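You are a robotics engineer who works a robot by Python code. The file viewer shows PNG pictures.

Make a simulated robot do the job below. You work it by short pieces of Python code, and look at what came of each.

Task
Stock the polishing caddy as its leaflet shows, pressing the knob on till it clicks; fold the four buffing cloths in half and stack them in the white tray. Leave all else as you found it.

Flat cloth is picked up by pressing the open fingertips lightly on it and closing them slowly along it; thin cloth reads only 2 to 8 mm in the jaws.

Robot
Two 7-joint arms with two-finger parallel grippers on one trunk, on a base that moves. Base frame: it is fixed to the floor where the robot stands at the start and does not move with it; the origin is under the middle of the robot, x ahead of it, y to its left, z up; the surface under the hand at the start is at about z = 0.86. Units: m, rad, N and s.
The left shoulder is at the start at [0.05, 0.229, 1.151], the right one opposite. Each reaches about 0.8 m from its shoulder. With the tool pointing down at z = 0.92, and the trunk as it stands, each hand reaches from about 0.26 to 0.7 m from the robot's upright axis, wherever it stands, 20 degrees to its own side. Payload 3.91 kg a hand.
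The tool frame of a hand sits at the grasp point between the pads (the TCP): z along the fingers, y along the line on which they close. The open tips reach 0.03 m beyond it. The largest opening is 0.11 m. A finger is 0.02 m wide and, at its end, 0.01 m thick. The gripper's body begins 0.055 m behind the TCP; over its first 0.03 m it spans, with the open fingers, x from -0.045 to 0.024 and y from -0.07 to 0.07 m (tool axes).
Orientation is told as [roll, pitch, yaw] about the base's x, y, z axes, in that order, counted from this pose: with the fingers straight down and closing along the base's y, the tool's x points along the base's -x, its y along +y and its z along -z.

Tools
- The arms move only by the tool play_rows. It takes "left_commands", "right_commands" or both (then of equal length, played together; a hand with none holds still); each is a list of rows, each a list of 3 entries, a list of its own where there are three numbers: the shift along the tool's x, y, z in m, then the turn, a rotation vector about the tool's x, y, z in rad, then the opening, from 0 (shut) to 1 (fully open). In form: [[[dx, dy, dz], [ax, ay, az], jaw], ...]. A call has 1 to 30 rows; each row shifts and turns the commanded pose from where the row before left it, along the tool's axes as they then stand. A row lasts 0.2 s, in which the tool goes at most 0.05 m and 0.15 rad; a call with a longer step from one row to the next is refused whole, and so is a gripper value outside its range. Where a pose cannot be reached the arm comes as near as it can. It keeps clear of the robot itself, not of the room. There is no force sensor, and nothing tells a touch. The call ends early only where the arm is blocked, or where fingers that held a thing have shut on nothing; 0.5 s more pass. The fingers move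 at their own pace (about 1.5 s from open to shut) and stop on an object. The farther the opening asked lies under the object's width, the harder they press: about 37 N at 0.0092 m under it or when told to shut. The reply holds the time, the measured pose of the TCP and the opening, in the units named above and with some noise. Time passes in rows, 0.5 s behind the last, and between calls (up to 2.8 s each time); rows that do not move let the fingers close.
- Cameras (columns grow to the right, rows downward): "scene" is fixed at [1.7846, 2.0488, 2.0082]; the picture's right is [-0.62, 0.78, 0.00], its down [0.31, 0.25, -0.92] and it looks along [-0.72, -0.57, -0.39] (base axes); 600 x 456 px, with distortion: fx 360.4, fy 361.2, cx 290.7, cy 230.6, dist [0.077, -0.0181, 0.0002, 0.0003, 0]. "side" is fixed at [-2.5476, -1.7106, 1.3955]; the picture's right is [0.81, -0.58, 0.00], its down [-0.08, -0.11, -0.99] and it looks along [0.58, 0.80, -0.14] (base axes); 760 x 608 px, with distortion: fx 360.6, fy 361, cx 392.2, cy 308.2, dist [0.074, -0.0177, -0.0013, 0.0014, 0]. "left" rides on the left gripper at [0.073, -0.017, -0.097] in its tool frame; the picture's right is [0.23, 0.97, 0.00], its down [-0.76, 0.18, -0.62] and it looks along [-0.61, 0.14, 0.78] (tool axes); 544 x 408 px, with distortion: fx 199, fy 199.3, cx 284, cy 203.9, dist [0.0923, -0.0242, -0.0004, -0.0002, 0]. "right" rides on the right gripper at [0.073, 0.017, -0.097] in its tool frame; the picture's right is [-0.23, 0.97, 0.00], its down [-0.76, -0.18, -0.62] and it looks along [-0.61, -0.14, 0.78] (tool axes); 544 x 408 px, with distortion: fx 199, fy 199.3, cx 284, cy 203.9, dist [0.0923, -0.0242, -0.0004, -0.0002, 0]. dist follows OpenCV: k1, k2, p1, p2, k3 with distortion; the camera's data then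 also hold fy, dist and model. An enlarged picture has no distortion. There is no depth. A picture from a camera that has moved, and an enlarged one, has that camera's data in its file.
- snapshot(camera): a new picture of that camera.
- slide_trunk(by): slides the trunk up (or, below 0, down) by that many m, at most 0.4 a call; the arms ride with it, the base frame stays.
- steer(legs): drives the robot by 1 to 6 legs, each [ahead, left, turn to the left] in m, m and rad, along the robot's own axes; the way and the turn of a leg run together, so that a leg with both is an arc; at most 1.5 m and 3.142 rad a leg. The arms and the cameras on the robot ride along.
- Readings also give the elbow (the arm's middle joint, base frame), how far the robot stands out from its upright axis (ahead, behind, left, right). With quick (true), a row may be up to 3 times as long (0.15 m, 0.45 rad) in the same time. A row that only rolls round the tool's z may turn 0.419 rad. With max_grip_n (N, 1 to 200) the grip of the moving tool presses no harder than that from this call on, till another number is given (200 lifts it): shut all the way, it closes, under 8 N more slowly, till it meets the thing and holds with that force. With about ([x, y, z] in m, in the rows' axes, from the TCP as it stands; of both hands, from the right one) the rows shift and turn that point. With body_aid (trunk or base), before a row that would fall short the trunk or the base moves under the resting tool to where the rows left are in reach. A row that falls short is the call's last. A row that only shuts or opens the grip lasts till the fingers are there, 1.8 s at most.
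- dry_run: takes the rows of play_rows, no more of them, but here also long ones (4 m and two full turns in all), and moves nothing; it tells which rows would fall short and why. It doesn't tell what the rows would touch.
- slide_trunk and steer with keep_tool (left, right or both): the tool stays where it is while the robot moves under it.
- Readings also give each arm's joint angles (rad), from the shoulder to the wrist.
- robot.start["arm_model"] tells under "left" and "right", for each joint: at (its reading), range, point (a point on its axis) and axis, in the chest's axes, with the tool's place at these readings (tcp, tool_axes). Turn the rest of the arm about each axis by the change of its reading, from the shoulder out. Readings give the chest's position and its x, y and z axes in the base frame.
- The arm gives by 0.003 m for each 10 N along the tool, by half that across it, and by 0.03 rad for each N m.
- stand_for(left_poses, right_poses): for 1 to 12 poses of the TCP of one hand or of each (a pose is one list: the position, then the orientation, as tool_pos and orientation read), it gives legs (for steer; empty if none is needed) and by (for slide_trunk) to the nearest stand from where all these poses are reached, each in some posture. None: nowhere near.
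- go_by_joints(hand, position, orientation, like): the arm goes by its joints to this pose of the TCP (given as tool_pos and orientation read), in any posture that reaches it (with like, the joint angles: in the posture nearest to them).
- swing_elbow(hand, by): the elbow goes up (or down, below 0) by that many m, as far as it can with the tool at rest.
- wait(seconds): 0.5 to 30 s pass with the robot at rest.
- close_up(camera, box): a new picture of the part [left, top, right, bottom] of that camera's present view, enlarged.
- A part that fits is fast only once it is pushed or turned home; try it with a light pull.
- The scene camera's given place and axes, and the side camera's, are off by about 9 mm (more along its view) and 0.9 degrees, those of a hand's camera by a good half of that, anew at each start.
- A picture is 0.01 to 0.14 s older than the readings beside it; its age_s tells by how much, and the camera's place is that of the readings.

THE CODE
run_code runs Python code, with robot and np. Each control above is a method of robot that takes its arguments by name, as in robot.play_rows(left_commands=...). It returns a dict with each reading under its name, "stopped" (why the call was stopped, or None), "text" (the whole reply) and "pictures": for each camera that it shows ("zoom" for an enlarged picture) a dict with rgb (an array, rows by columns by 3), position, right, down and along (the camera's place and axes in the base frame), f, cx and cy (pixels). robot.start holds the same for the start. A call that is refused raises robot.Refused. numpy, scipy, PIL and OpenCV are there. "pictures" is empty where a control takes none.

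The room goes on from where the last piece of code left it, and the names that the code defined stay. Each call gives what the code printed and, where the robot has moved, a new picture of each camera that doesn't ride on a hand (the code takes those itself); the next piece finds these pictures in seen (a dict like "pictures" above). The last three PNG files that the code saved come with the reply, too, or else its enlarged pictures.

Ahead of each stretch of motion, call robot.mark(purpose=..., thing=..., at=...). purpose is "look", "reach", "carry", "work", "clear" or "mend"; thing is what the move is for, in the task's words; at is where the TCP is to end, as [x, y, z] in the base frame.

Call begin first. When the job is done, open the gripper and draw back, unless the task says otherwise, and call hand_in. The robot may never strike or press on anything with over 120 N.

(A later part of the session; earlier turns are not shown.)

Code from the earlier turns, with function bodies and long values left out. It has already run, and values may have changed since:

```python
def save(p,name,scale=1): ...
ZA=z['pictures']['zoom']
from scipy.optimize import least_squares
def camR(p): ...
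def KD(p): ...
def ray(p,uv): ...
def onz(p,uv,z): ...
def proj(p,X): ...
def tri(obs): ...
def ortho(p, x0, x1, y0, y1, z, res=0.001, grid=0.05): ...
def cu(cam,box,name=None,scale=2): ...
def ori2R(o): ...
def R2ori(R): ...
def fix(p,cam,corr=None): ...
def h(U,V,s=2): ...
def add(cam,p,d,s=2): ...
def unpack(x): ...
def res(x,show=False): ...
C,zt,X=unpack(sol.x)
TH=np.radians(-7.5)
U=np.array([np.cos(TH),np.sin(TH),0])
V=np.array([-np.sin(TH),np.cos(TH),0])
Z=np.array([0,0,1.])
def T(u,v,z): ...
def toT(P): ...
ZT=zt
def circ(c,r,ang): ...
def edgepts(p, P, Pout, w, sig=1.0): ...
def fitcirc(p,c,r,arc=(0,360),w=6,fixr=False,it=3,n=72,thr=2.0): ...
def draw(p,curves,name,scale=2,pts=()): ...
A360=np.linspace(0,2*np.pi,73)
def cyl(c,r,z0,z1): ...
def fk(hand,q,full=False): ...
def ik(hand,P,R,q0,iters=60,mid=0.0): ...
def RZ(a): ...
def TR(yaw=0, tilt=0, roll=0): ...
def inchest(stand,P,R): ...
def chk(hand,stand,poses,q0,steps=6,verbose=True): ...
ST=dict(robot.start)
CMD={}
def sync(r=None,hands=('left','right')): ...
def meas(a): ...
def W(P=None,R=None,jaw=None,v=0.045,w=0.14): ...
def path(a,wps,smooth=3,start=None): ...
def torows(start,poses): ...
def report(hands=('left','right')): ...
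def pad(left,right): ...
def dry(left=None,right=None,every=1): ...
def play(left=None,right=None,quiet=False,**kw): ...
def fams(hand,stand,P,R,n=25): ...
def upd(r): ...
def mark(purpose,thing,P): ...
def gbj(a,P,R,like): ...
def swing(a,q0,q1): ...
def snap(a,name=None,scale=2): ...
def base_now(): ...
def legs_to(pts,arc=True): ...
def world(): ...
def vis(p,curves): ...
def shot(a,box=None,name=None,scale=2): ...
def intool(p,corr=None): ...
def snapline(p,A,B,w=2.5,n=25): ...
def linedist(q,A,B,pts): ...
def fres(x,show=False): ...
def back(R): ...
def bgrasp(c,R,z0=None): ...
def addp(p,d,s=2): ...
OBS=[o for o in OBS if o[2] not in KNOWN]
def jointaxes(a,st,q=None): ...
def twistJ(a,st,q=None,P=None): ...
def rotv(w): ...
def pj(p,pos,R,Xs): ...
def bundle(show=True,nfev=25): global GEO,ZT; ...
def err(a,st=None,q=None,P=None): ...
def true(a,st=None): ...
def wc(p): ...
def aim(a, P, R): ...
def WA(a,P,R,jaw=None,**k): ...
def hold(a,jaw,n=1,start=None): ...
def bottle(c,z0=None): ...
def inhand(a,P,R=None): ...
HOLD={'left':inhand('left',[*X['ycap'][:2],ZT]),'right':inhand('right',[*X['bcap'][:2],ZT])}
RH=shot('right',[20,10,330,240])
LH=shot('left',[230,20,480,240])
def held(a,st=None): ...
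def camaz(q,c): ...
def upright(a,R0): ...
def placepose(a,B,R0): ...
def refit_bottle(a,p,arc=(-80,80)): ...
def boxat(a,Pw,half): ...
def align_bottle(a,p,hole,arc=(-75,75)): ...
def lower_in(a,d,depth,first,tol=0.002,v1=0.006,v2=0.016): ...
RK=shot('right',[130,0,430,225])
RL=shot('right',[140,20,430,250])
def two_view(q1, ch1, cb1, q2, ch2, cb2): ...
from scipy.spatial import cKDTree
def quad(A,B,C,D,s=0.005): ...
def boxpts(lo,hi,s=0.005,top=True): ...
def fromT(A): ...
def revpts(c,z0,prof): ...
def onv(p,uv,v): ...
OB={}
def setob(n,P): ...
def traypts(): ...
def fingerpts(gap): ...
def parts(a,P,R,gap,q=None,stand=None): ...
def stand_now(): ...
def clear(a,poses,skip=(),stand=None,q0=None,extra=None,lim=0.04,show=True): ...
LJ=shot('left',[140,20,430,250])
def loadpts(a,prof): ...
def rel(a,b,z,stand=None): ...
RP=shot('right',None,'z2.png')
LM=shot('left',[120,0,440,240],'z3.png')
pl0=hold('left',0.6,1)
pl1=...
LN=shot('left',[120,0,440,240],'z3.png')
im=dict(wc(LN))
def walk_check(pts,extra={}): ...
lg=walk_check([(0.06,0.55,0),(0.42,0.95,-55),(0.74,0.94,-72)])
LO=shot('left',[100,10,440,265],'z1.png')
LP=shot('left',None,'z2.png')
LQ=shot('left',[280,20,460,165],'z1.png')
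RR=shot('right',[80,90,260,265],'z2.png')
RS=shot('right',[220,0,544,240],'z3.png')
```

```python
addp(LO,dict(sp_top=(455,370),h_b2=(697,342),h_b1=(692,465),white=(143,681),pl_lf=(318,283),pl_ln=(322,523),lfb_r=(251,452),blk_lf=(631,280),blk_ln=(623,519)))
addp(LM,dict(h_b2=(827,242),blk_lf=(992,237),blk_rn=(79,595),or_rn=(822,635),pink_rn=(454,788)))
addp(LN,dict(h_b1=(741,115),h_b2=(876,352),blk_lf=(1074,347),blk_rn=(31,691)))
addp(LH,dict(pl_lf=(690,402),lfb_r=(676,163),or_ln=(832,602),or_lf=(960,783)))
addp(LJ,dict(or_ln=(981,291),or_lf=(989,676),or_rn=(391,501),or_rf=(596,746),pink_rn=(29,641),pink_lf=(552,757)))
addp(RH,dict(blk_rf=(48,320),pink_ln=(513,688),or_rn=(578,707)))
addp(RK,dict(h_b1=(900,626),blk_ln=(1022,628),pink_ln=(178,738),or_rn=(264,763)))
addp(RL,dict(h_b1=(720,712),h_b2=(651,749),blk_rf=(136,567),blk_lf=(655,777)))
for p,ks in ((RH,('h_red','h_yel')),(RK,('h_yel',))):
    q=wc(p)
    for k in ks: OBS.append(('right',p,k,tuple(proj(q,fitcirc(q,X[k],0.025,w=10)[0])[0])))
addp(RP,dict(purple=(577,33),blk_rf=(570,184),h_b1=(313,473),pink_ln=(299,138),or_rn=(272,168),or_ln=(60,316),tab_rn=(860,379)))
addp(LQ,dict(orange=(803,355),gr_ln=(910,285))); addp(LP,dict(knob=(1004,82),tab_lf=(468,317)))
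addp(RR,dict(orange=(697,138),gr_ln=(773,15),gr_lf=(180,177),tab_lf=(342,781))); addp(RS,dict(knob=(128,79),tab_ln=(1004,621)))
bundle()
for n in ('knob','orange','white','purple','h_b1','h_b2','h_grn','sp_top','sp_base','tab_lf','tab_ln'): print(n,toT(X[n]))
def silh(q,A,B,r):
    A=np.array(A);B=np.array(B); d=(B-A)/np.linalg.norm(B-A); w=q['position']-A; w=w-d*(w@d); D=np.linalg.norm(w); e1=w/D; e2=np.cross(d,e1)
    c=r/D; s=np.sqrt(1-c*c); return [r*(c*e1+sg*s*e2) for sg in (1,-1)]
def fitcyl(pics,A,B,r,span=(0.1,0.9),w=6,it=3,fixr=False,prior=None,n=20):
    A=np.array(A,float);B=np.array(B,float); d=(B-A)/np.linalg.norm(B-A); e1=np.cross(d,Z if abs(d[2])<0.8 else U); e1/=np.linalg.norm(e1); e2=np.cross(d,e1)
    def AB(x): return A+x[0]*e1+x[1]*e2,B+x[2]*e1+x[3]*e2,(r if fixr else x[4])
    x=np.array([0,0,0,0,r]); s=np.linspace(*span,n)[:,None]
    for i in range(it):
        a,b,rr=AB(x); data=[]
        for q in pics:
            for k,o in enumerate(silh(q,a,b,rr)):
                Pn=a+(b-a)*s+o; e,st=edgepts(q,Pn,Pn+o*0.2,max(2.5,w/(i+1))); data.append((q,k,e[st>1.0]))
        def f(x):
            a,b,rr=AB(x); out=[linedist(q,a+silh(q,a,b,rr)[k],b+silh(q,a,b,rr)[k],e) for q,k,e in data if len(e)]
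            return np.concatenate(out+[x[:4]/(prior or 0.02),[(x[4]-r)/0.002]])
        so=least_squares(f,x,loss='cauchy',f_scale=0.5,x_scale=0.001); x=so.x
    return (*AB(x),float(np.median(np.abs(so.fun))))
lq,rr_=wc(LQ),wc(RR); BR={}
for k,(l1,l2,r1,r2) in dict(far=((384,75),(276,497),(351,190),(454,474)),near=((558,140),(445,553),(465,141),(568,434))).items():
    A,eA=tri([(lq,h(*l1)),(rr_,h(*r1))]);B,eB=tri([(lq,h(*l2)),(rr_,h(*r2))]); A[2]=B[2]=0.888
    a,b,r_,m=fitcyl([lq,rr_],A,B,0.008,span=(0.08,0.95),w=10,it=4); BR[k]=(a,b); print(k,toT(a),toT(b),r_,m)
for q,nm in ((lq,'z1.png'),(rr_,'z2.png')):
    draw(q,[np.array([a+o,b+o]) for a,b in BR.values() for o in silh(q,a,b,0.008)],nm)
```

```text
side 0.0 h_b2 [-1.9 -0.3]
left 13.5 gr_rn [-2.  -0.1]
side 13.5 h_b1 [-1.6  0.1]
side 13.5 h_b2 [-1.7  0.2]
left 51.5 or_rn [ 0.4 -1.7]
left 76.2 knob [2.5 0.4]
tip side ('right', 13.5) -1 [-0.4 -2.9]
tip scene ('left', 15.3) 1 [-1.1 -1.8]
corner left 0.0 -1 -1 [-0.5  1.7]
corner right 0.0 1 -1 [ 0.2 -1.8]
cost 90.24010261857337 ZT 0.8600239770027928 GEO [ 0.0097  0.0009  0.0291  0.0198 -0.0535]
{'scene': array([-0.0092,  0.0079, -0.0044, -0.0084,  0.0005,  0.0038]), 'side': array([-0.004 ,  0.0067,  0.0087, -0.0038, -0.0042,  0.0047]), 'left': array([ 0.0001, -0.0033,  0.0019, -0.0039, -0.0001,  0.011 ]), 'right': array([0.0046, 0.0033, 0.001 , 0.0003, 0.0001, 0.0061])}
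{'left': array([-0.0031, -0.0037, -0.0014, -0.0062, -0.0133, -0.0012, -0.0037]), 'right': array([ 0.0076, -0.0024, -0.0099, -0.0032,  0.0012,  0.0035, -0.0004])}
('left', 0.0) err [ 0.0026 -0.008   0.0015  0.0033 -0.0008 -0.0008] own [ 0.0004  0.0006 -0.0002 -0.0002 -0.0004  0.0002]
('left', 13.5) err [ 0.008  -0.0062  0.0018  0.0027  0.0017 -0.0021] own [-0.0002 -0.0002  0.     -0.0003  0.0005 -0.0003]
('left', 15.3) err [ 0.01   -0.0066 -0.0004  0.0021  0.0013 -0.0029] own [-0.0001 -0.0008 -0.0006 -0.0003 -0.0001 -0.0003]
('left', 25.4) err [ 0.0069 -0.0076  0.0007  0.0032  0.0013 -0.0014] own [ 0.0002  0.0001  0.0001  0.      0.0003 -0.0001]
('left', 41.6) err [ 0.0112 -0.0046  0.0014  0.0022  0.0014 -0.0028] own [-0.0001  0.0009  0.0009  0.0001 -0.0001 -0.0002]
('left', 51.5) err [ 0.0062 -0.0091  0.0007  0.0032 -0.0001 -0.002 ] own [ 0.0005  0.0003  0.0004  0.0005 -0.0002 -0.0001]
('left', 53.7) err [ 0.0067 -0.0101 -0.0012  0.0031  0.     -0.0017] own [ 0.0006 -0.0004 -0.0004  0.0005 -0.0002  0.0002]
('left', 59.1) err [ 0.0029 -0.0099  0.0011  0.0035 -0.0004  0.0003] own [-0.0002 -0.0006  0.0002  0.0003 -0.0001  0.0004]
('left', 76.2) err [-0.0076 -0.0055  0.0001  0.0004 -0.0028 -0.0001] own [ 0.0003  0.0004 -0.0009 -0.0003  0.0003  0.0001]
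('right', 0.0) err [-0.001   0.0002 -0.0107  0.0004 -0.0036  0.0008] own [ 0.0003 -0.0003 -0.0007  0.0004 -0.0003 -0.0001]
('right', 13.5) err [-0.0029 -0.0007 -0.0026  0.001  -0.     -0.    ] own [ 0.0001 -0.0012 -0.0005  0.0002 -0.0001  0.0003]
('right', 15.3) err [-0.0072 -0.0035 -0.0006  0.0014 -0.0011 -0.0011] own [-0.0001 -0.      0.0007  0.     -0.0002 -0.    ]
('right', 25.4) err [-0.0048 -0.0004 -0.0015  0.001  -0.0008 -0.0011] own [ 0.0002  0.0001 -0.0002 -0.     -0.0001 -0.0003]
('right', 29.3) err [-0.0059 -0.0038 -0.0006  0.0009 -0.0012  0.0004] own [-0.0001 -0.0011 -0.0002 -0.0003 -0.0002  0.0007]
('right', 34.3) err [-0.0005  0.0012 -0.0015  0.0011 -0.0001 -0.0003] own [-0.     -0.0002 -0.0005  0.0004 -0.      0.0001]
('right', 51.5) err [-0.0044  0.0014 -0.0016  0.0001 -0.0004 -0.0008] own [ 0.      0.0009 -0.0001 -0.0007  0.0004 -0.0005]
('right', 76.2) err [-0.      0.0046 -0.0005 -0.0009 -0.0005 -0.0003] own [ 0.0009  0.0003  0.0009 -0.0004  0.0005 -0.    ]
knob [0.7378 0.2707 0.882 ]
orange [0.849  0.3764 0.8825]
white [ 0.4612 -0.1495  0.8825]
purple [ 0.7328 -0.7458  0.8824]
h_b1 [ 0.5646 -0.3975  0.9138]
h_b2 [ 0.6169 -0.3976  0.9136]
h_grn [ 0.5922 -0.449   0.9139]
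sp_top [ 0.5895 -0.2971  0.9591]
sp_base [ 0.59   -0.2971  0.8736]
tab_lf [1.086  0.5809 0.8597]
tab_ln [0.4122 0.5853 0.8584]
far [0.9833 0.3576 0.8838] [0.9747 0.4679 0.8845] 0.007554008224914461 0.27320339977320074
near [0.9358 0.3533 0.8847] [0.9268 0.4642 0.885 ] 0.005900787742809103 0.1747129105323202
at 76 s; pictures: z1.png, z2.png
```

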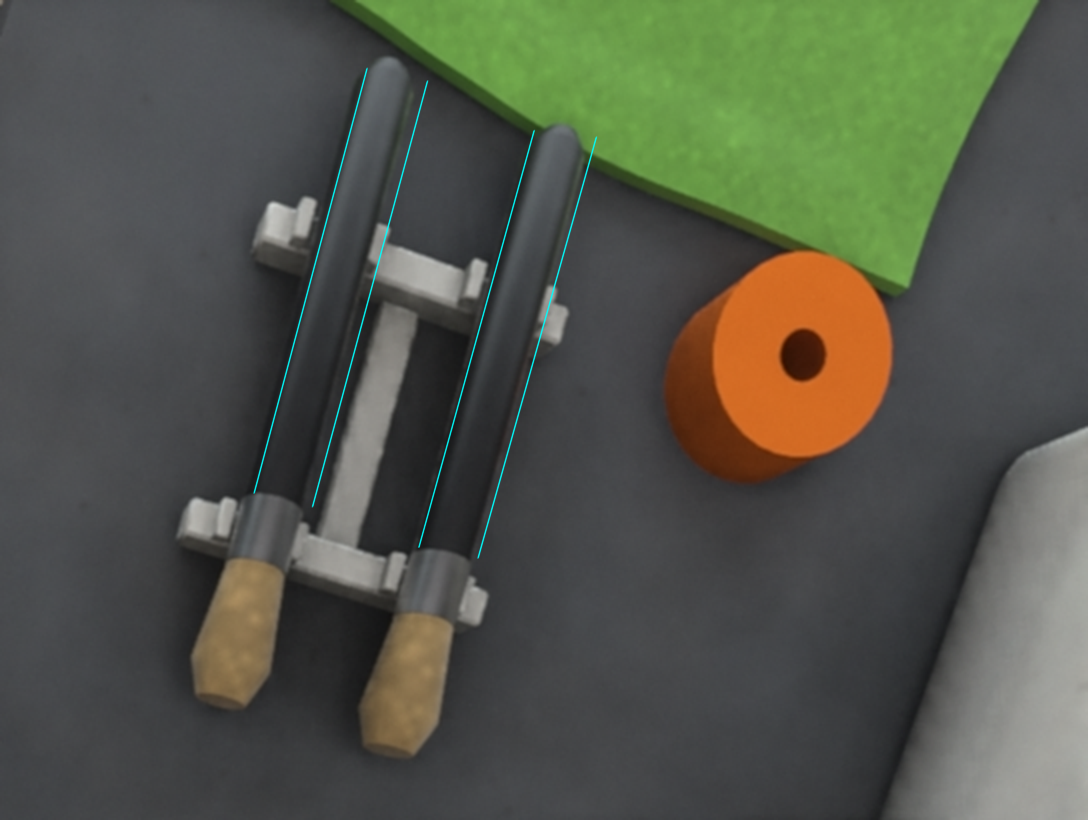

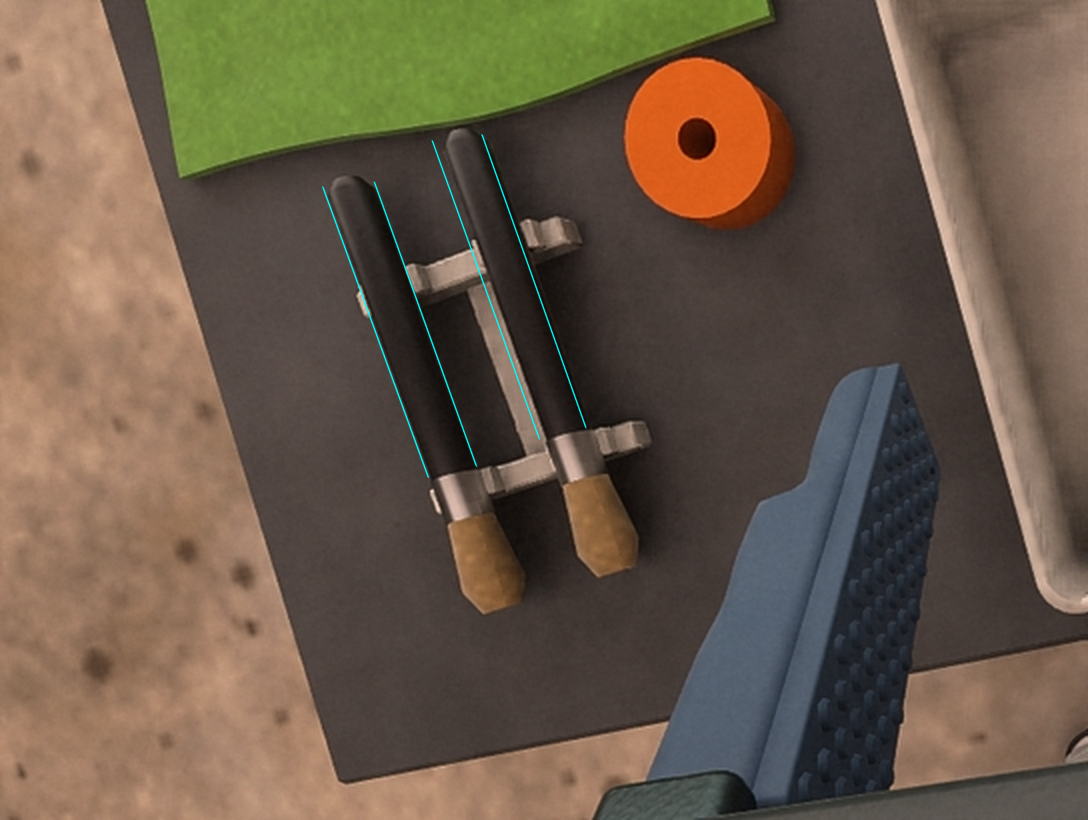

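```python
def line2(q1,a1,b1,q2,a2,b2):
    o2,d1=ray(q2,h(*a2)); _,d2=ray(q2,h(*b2)); n=np.cross(d1,d2); out=[]
    for uv in (a1,b1):
        o,d=ray(q1,h(*uv)); out.append(o+d*((o2-o)@n)/(d@n))
    return out
def online(q,uv,A,B):
    o,d=ray(q,h(*uv)); e=(B-A)/np.linalg.norm(B-A); t=np.linalg.lstsq(np.array([e,-d]).T,o-A,rcond=None)[0]; return A+e*t[0]
BR['far']=line2(lq,(382,100),(275,497),rr_,(355,197),(454,474)); BR['near']=line2(lq,(555,160),(447,552),rr_,(470,148),(569,434))
za=wc(ZA)
for k,uvs in (('far',((387,57),(221,700),(346,176),(503,608))),('near',((562,124),(390,746),(460,128),(615,571)))):
    a,b=BR[k]; print(k,toT(a),toT(b),'ends',[toT(online(q,uv,a,b)) for q,uv in zip((lq,lq,rr_,rr_),uvs)])
print('scene tips',toT(online(za,(537,687),*BR['far'])),toT(online(za,(717,605),*BR['near'])),toT(tri([(za,h(537,687)),(lq,h(221,700))])[0]),toT(tri([(za,h(717,605)),(lq,h(390,746))])[0]))
for nm,l_,r__ in (('bar1 top',(425,272),(450,268)),('bar2 top',(345,557),(525,468)),('link',(372,425),(503,360))): print(nm,toT(tri([(lq,h(*l_)),(rr_,h(*r__))])[0]))
for q,nm in ((lq,'z1.png'),(rr_,'z2.png'),(za,'z3.png')):
    draw(q,[np.array([a+o,b+o]) for a,b in BR.values() for o in silh(q,a,b,0.007)],nm)
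```

```text
far [0.9844 0.3628 0.8811] [0.9765 0.467  0.882 ] ends [array([0.9852, 0.3522, 0.881 ]), array([0.9723, 0.5223, 0.8824]), array([0.9851, 0.3534, 0.8811]), array([0.9723, 0.5225, 0.8824])]
near [0.9346 0.3574 0.8808] [0.9262 0.463  0.8824] ends [array([0.9354, 0.348 , 0.8806]), array([0.9219, 0.5173, 0.8832]), array([0.9353, 0.3489, 0.8806]), array([0.9218, 0.5181, 0.8832])]
scene tips [0.9722 0.5233 0.8824] [0.9217 0.5195 0.8833] [0.9723 0.5218 0.8808] [0.9221 0.5167 0.8804]
bar1 top [0.9574 0.3948 0.8776]
bar2 top [0.9514 0.4723 0.8764]
link [0.9546 0.4304 0.866 ]
at 76 s; pictures: z1.png, z2.png, z3.png
```

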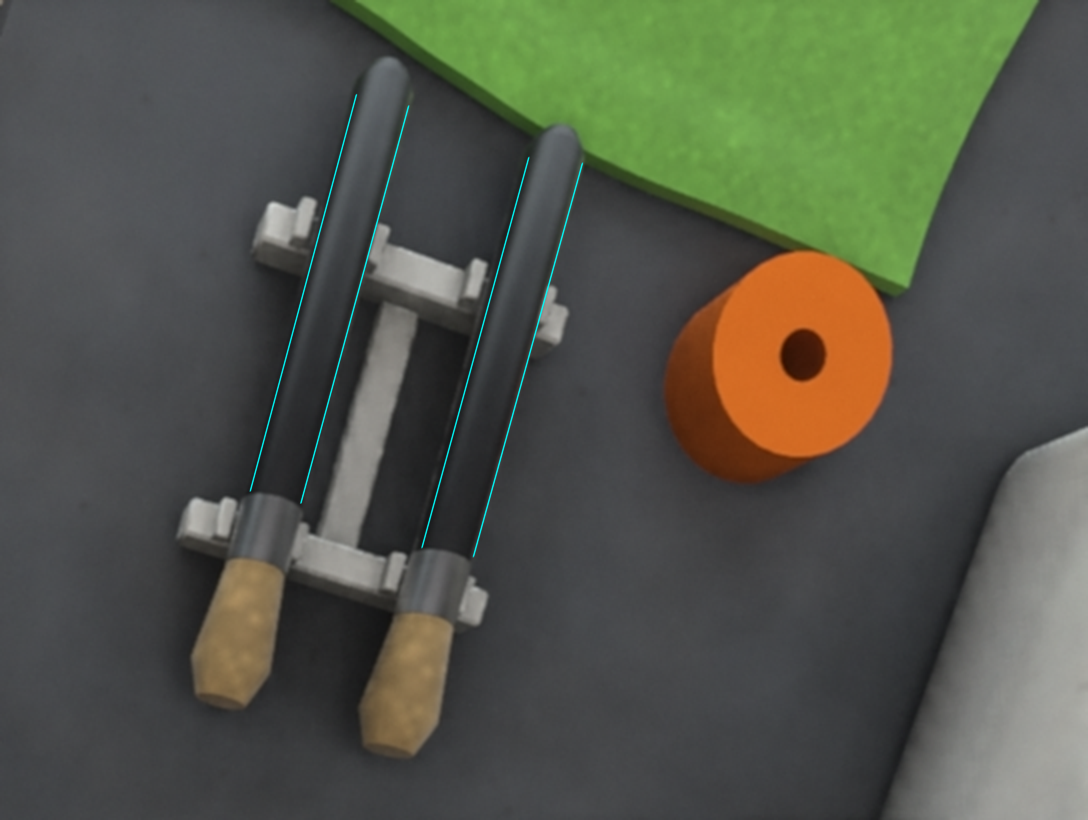

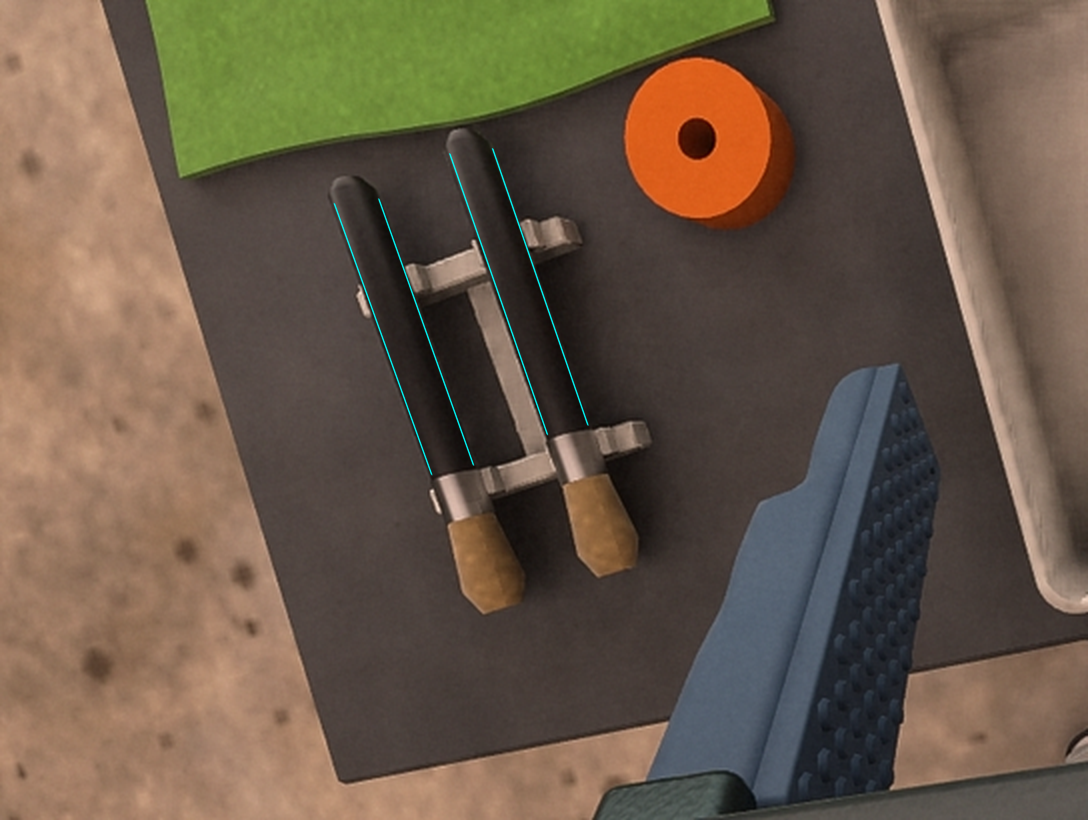

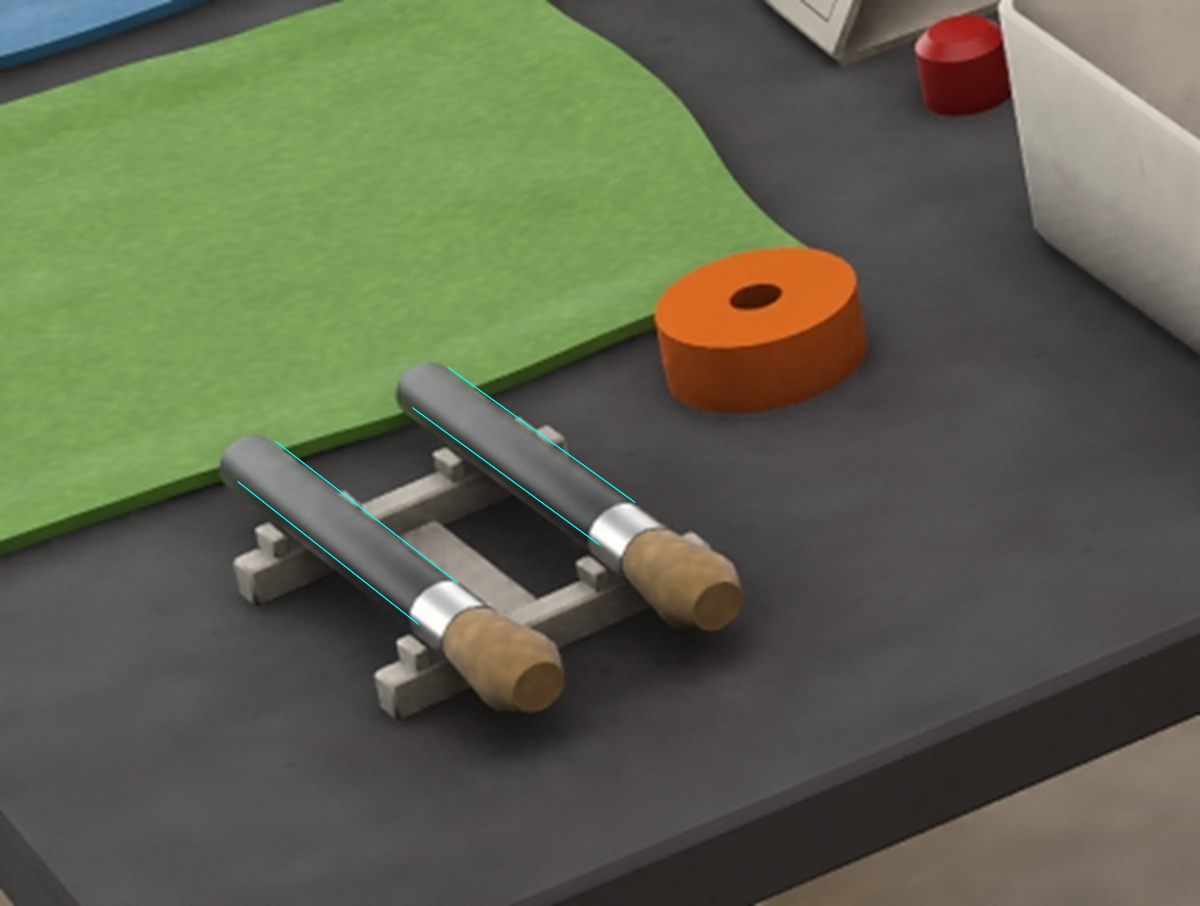

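```python
BEND={'far':T(0.9852,0.3526,0.8812),'near':T(0.9353,0.3486,0.8812)}; BTIP={'far':T(0.9723,0.5222,0.8818),'near':T(0.9218,0.5177,0.8818)}
BRPROF=[(0,0),(0.006,0),(0.0075,0.003),(0.0075,0.115),(0.008,0.115),(0.008,0.133),(0.011,0.157),(0.006,0.17),(0,0.17)]
def alongpts(E,ax,prof):
    w=np.cross(Z,ax); Rr=np.eye(3) if np.linalg.norm(w)<1e-9 else rotv(w/np.linalg.norm(w)*np.arccos(np.clip(ax@Z,-1,1))); return E+revpts([0,0],0,prof)@Rr.T
def unit(v): v=np.array(v,float); return v/np.linalg.norm(v)
for k in BEND: setob('brush_'+k,alongpts(BEND[k],unit(BTIP[k]-BEND[k]),BRPROF))
ax=unit(BTIP['far']-BEND['far']); ay=np.cross(ax,Z); c=(BEND['far']+BEND['near'])/2; c[2]=0
rest=np.vstack([boxpts((0.038,-0.048,ZT),(0.048,0.048,0.881),0.003),boxpts((0.116,-0.048,ZT),(0.126,0.048,0.881),0.003),boxpts((0.043,-0.006,ZT),(0.12,0.006,0.865),0.003)])
setob('rest',c+rest[:,:1]*ax+rest[:,1:2]*ay+rest[:,2:]*Z)
def brushgrasp(k):
    ax=unit(BTIP[k]-BEND[k]); t=toT(ax); R=TR(np.degrees(np.arctan2(t[1],t[0])),-35); G=BEND[k]+0.082*ax
    return G-0.0215*R[:,2],R
g,Rg=brushgrasp('far')
pl=path('left',[WA('left',g+0.10*Z+0.03*V,Rg,0.3),WA('left',g+0.045*Z+0.008*V,Rg,0.3)])
pl2=path('left',[WA('left',g,Rg,0.3,v=0.02)],start=pl[-1])
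clear('left',pl+pl2); dry(pl+pl2)
mark('reach','first brush',g)
play(pl)
LR=shot('left',[190,50,420,260]); q=wc(LR)
draw(q,[np.array([BEND[k]+o,BTIP[k]+o]) for k in BEND for o in silh(q,BEND[k],BTIP[k],0.0075)],'z1.png')
RT_=shot('right',boxat('right',BEND['far']+0.08*ax,90)); q=wc(RT_)
draw(q,[np.array([BEND[k]+o,BTIP[k]+o]) for k in BEND for o in silh(q,BEND[k],BTIP[k],0.0075)],'z2.png')
```

```text
left ik err 0.0000 margin 0.14 q [ 1.23  0.5  -1.68  1.65  0.67 -1.04 -1.94] | fingers-rest 5mm@13, fingers-brush_far 8mm@13, fingers-table 10mm@13, fingers-brush_near 12mm@13, body-brush_far 28mm@13, body-brush_near 40mm@13
DRY 14 every row is in reach
left uvz [0.9777 0.4566 0.9452] off cmd mm [ 0.7  0.2 -0.1] rot [ 0.0039 -0.001   0.0007] gap 0.033 q [ 1.31  0.54 -1.65  1.75  0.75 -1.12 -1.95] elbow [1.2  0.75 1.16]
t 78.1 base [0.7504 0.9444] hd -72.8 chest [0.7494 0.944  1.2297]
at 78 s; pictures: scene, side, z1.png, z2.png
```

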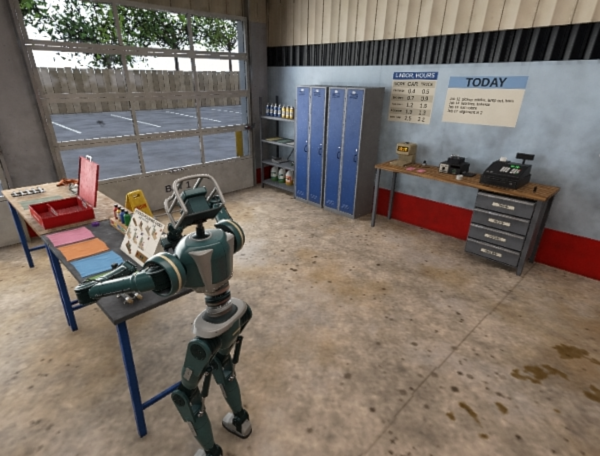

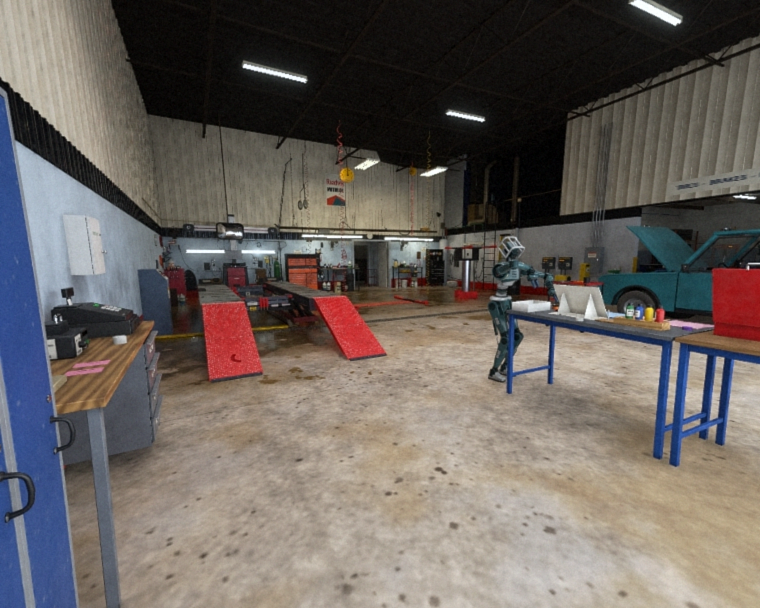

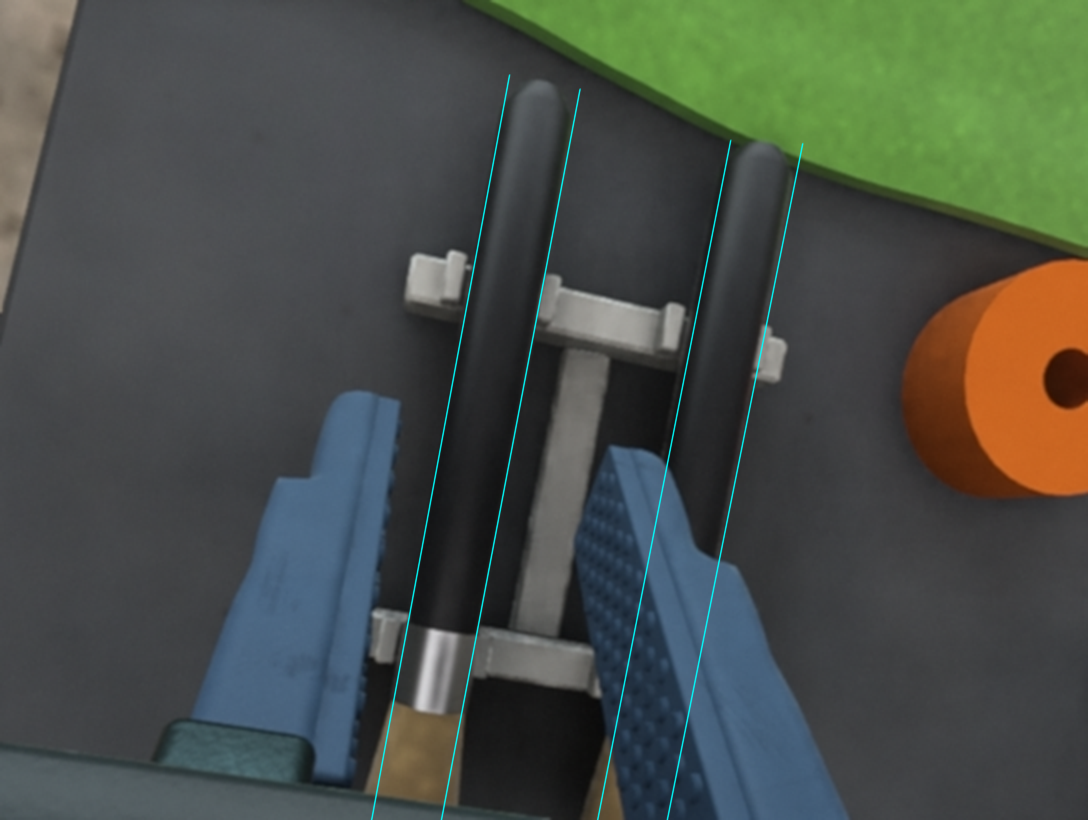

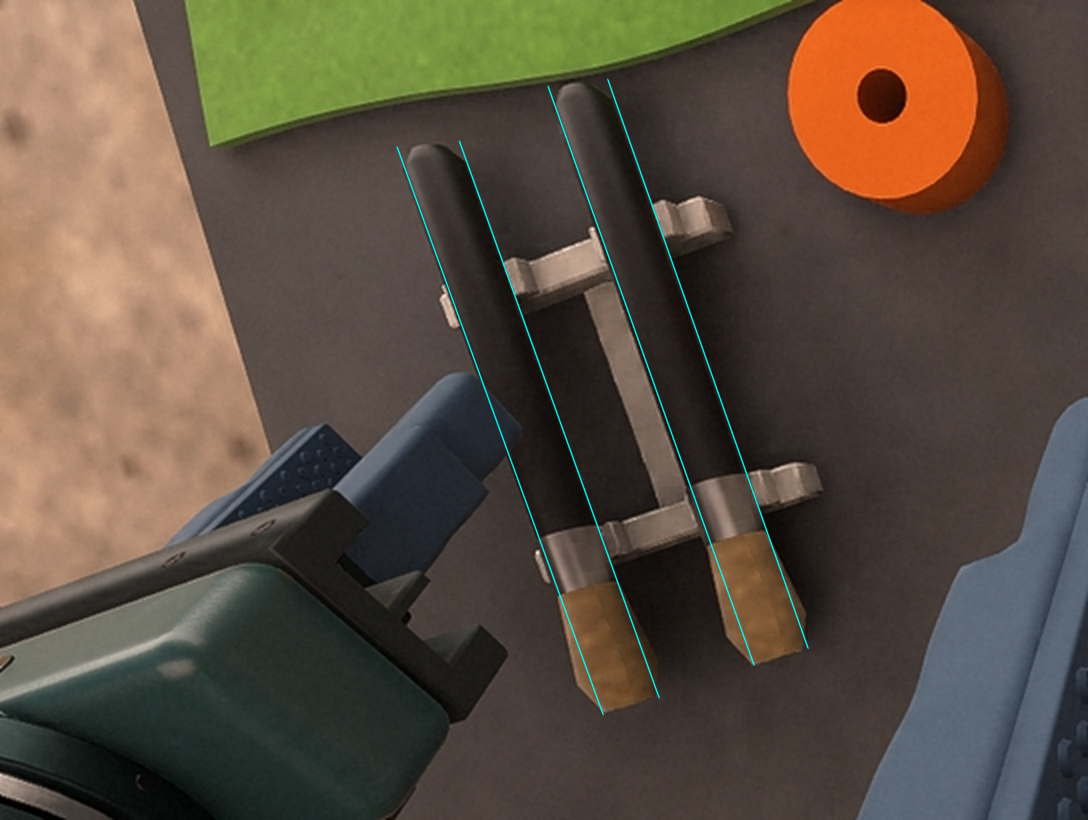

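```python
for k in BEND: BEND[k]=BEND[k]+0.0004*U; BTIP[k]=BTIP[k]+0.0004*U
g,Rg=brushgrasp('far')
pl=path('left',[WA('left',g+0.012*Z,Rg,0.3,v=0.02),WA('left',g,Rg,0.3,v=0.01)],smooth=2)
mark('reach','first brush',g)
play(pl+hold('left',0.3,1,pl[-1])+hold('left',0.0,1,pl[-1]))
HOLD['left']=inhand('left',BEND['far'],unit(BTIP['far']-BEND['far'])); print(HOLD['left'])
LS=shot('left',[190,20,420,260]); q=wc(LS)
draw(q,[np.array([BEND[k]+o,BTIP[k]+o]) for k in BEND for o in silh(q,BEND[k],BTIP[k],0.0075)]+[alongpts(BEND['far'],unit(BTIP['far']-BEND['far']),[(0.006,0),(0.006,0)])[:37]],'z1.png')
del OB['brush_far']
hd=stand_now()[2]
P0=CMD['left'][0]
pl=path('left',[W(P0+0.05*Z,v=0.025),W(rel(0.45,0.17,1.05),TR(-98,45,90)),W(rel(0.40,0.17,1.08),TR(hd-38,55,0))])
g2,Rg2=brushgrasp('near')
pr=path('right',[WA('right',g2+0.12*Z+0.03*V-0.03*U,Rg2,0.3,v=0.035),WA('right',g2+0.045*Z+0.008*V,Rg2,0.3,v=0.03)])
pr=hold('right',0.3,len(pl)-len(pr))+pr
clear('left',pl,extra=(loadpts('left',BRPROF),0.015)); clear('right',pr); dry(pl,pr)
def handgap(pl,pr,le=None,re=None):
    d,n=pad(pl,pr); s=stand_now(); qs={a:np.array(ST[a+'_joint angles']) for a in d}; best=(9,)
    for i in range(n):
        pp={}
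        for a,e in (('left',le),('right',re)):
            P,R,j=d[a][i]; qs[a]=ik(a,*inchest(s,P,R),qs[a],iters=12)[0]; pp[a]=parts(a,P,R,j*0.11,qs[a],s)
            if e is not None: pp[a]['load']=(P+e@R.T,0)
        for k,(A,ra) in pp['left'].items():
            t=cKDTree(A)
            for m,(B,rb) in pp['right'].items():
                best=min(best,(t.query(B)[0].min()-ra-rb,i,k,m))
    print('hands apart',best)
handgap(pl,pr,loadpts('left',BRPROF))
```

```text
left uvz [0.9777 0.4478 0.9008] off cmd mm [ 0.3 -0.3  0.4] rot [ 0.0042  0.     -0.0005] gap 0.0144 q [ 1.23  0.49 -1.68  1.64  0.68 -1.04 -1.94] elbow [1.19 0.75 1.13]
t 80.2 base [0.7504 0.9444] hd -72.8 chest [0.7494 0.944  1.2297]
(array([0.0668, 0.0002, 0.0686]), array([-0.8195,  0.0005, -0.5731]))
left ik err 0.0000 margin 0.03 q [ 0.75  1.31 -0.88  2.49  0.86 -0.81  0.63] | load-rest 1mm@0, fingers-rest 10mm@0, fingers-table 14mm@0, load-table 16mm@0, fingers-brush_near 22mm@0, load-brush_near 28mm@0
right ik err 0.0000 margin 0.19 q [ 1.49  0.07 -1.89  1.48  0.9  -1.35 -1.3 ] | fingers-brush_near 27mm@25, fingers-rest 38mm@25
DRY 26 every row is in reach
hands apart (np.float64(0.05429485174046336), 25, 'fingers', 'wrist')
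at 80 s; pictures: scene, side, z1.png
```

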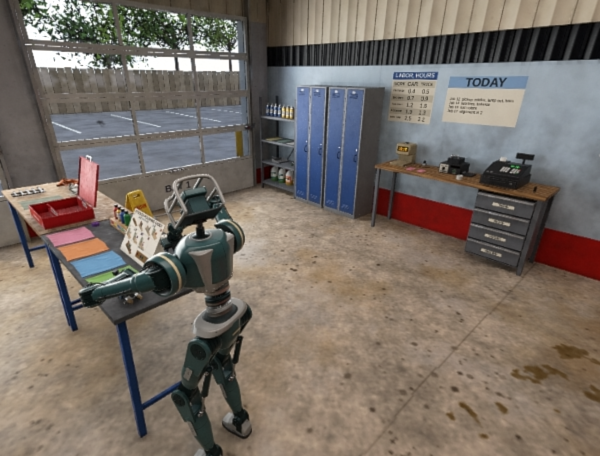

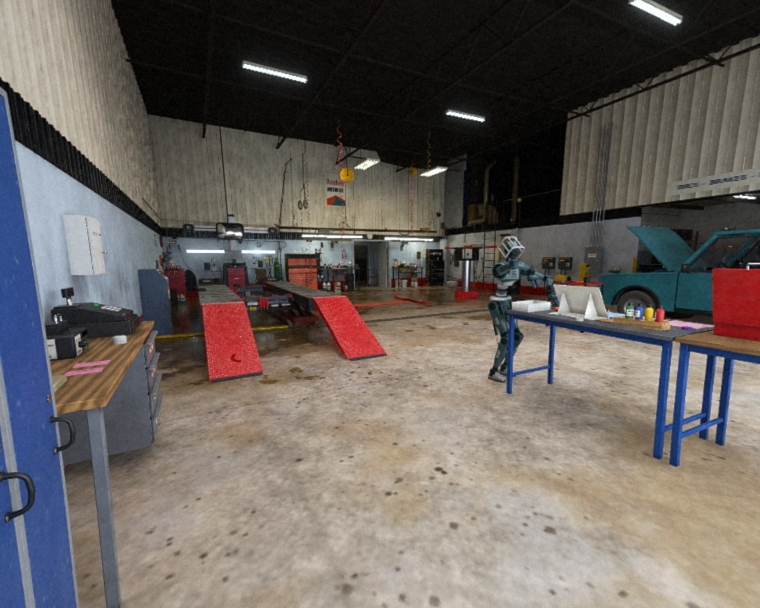

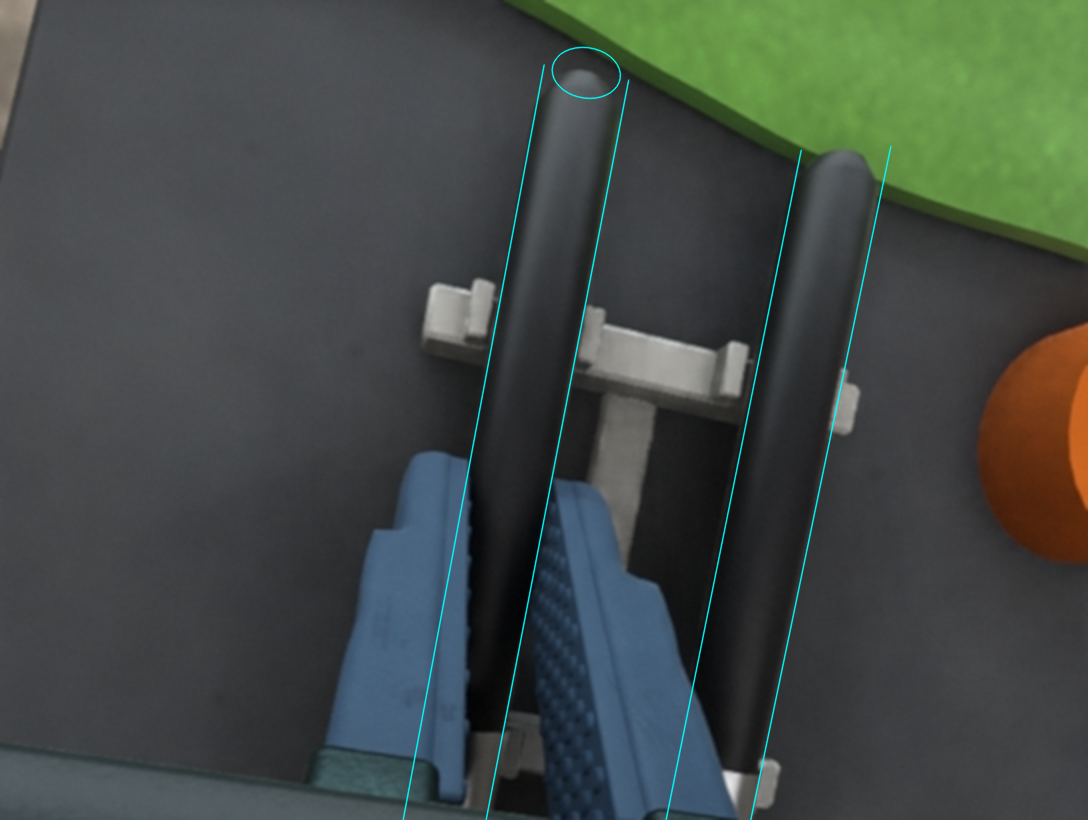

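```python
P0=CMD['left'][0]
pl=path('left',[W(P0+0.05*Z,v=0.025),W(rel(0.47,0.19,1.04),TR(-95,45,90),w=0.147),W(rel(0.44,0.23,1.08),TR(hd-32,55,0),w=0.147)])
pr=path('right',[WA('right',g2+0.12*Z+0.03*V-0.03*U,Rg2,0.3,v=0.035),WA('right',g2+0.045*Z+0.008*V,Rg2,0.3,v=0.03)])
pr=hold('right',0.3,len(pl)-len(pr))+pr
clear('left',pl,extra=(loadpts('left',BRPROF),0.015)); handgap(pl,pr,loadpts('left',BRPROF)); r=dry(pl,pr)
assert 'every row' in r['text']
mark('carry','first brush',pl[-1][0])
play(pl,pr)
RU=shot('right',[150,50,380,260]); q=wc(RU)
draw(q,[np.array([BEND[k]+o,BTIP[k]+o]) for k in ['near'] for o in silh(q,BEND[k],BTIP[k],0.0075)],'z1.png')
LT=shot('left',[190,20,420,260]); q=wc(LT); b,ax=held('left')
draw(q,[np.array([b+o,b+0.1*ax+o]) for o in silh(q,b,b+0.1*ax,0.0075)],'z2.png')
```

```text
left ik err 0.0000 margin 0.17 q [ 0.78  1.42 -0.9   2.34  0.98 -0.68  0.54] | load-rest 1mm@0, fingers-rest 10mm@0, fingers-table 14mm@0, load-table 16mm@0, fingers-brush_near 22mm@0, load-brush_near 28mm@0
hands apart (np.float64(0.10296730489942575), 23, 'body', 'wrist')
DRY 26 every row is in reach
left uvz [1.1017 0.5929 1.0803] off cmd mm [ 1.1 -0.3  0.3] rot [-0.0001  0.     -0.0042] gap 0.0144 q [ 0.82  1.42 -0.93  2.34  0.99 -0.67  0.53] elbow [1.29 1.01 1.2 ]
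right uvz [0.9293 0.4526 0.9429] off cmd mm [ 0.6 -0.3 -0.5] rot [-0.0009 -0.002   0.0006] gap 0.0333 q [ 1.53  0.05 -1.94  1.48  0.94 -1.31 -1.28] elbow [0.64 0.53 1.21]
t 85.7 base [0.7504 0.9444] hd -72.8 chest [0.7493 0.9438 1.2292]
at 86 s; pictures: scene, side, z1.png, z2.png
```

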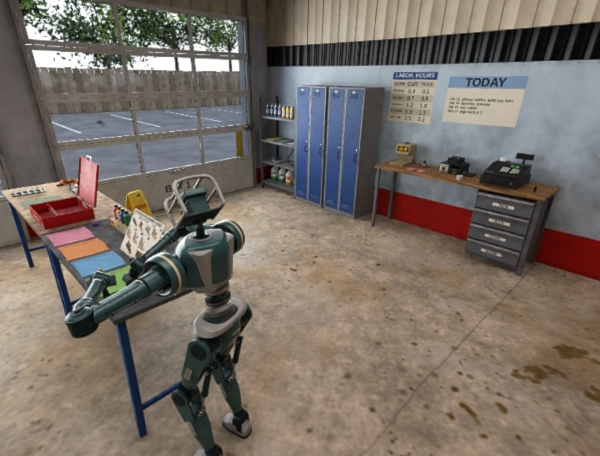

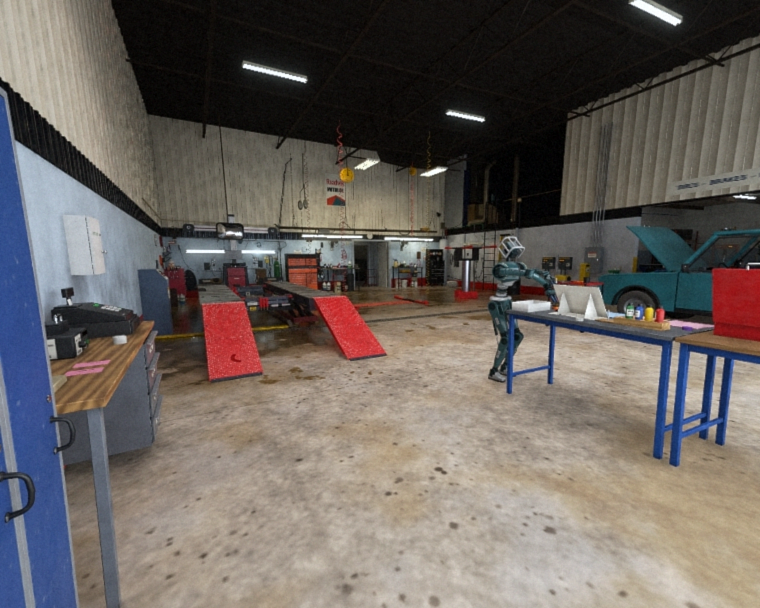

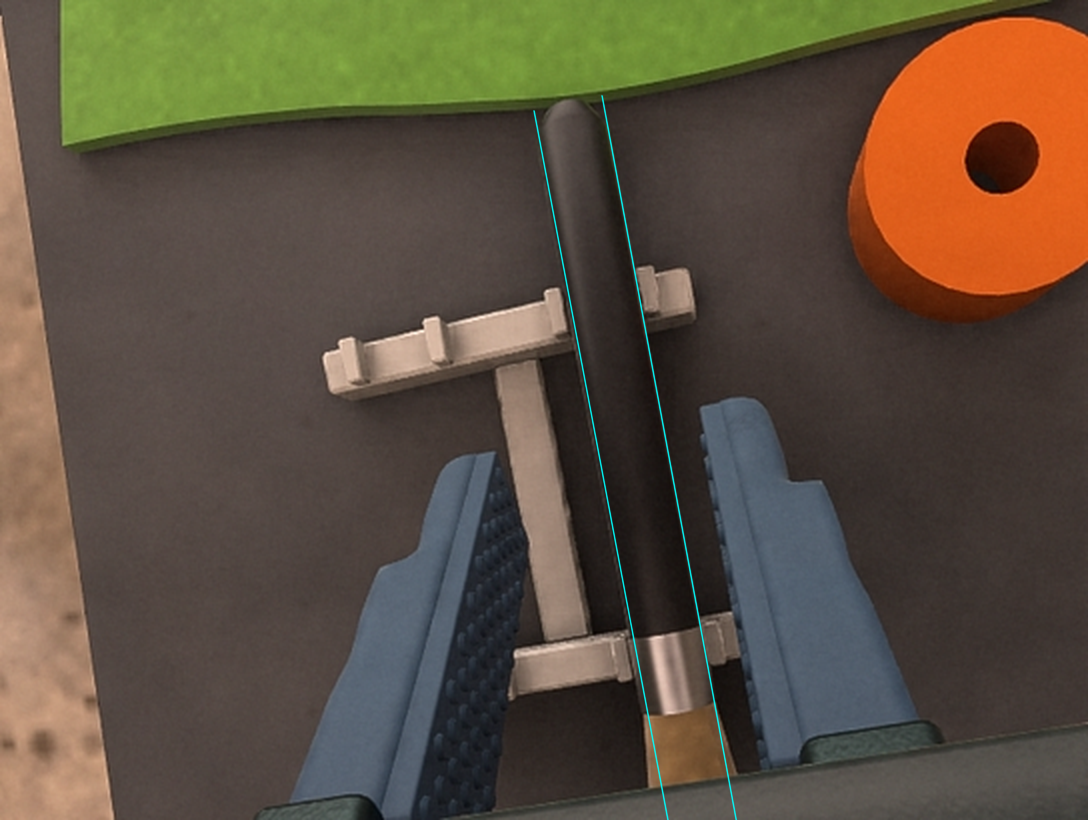

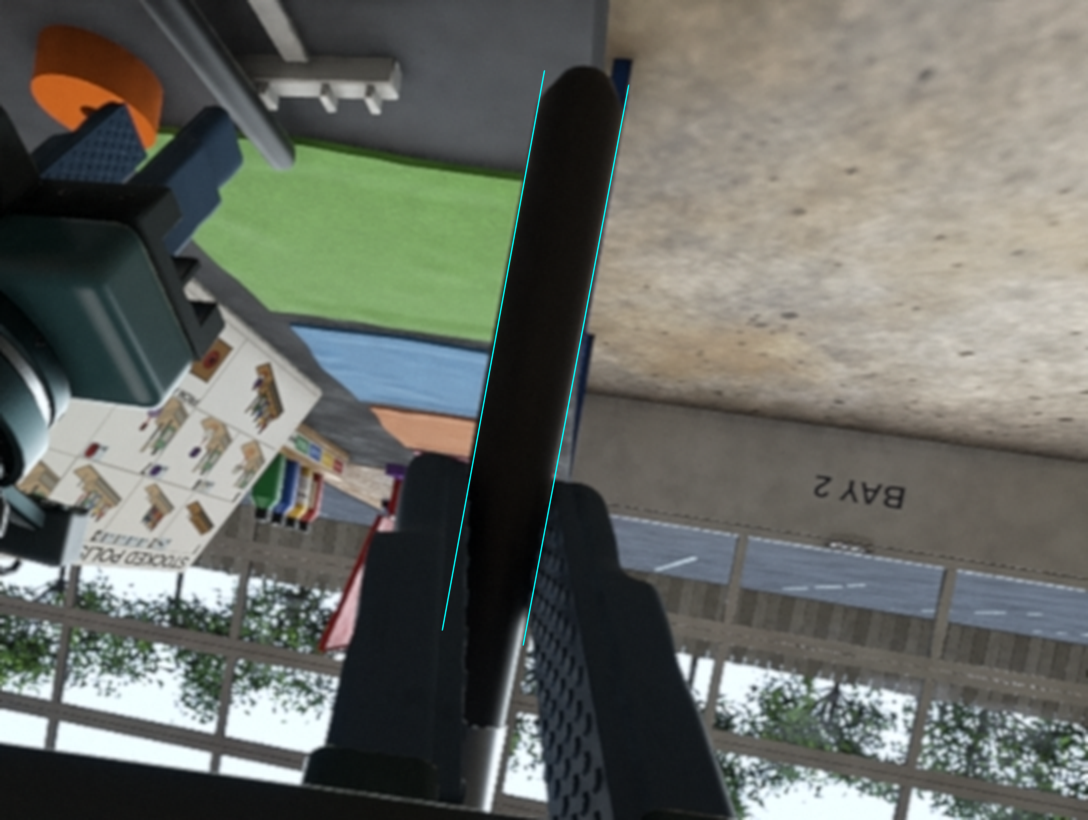

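```python
g2,Rg2=brushgrasp('near')
pr=path('right',[WA('right',g2+0.012*Z,Rg2,0.3,v=0.02),WA('right',g2,Rg2,0.3,v=0.01)],smooth=2)
mark('reach','second brush',g2)
play(right=pr+hold('right',0.3,1,pr[-1])+hold('right',0.0,1,pr[-1]))
HOLD['right']=inhand('right',BEND['near'],unit(BTIP['near']-BEND['near'])); print(HOLD['right'])
del OB['brush_near']
RV=shot('right',[150,20,380,260]); q=wc(RV); b,ax=held('right')
draw(q,[np.array([b+o,b+0.1*ax+o]) for o in silh(q,b,b+0.1*ax,0.0075)],'z1.png')
P0=CMD['right'][0]
pr=path('right',[W(P0+0.05*Z,v=0.025),W(rel(0.48,-0.03,1.045),TR(-72,45,-90),w=0.147),W(rel(0.45,-0.10,1.08),TR(hd+20,55,0),w=0.147)])
clear('right',pr,extra=(loadpts('right',BRPROF),0.015)); handgap(hold('left',0,1),pr,loadpts('left',BRPROF),loadpts('right',BRPROF)); r=dry(right=pr)
```

```text
right uvz [0.9294 0.445  0.8976] off cmd mm [ 0.8  0.  -0.6] rot [-0.0013 -0.0006  0.0005] gap 0.0144 q [ 1.44  0.03 -1.98  1.38  0.87 -1.24 -1.27] elbow [0.65 0.54 1.18]
t 87.6 base [0.7504 0.9444] hd -72.8 chest [0.7493 0.9439 1.2292]
(array([0.0669, 0.0005, 0.0683]), array([-0.8162,  0.0001, -0.5778]))
right ik err 0.0000 margin 0.15 q [ 1.05  0.81 -1.19  2.37  0.47 -1.35  1.1 ] | load-rest 0mm@0, fingers-rest 7mm@0, fingers-table 12mm@0, load-table 16mm@0
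hands apart (np.float64(0.11027234123469386), 2, 'body', 'wrist')
DRY 25 every row is in reach
at 88 s; pictures: scene, side, z1.png
```

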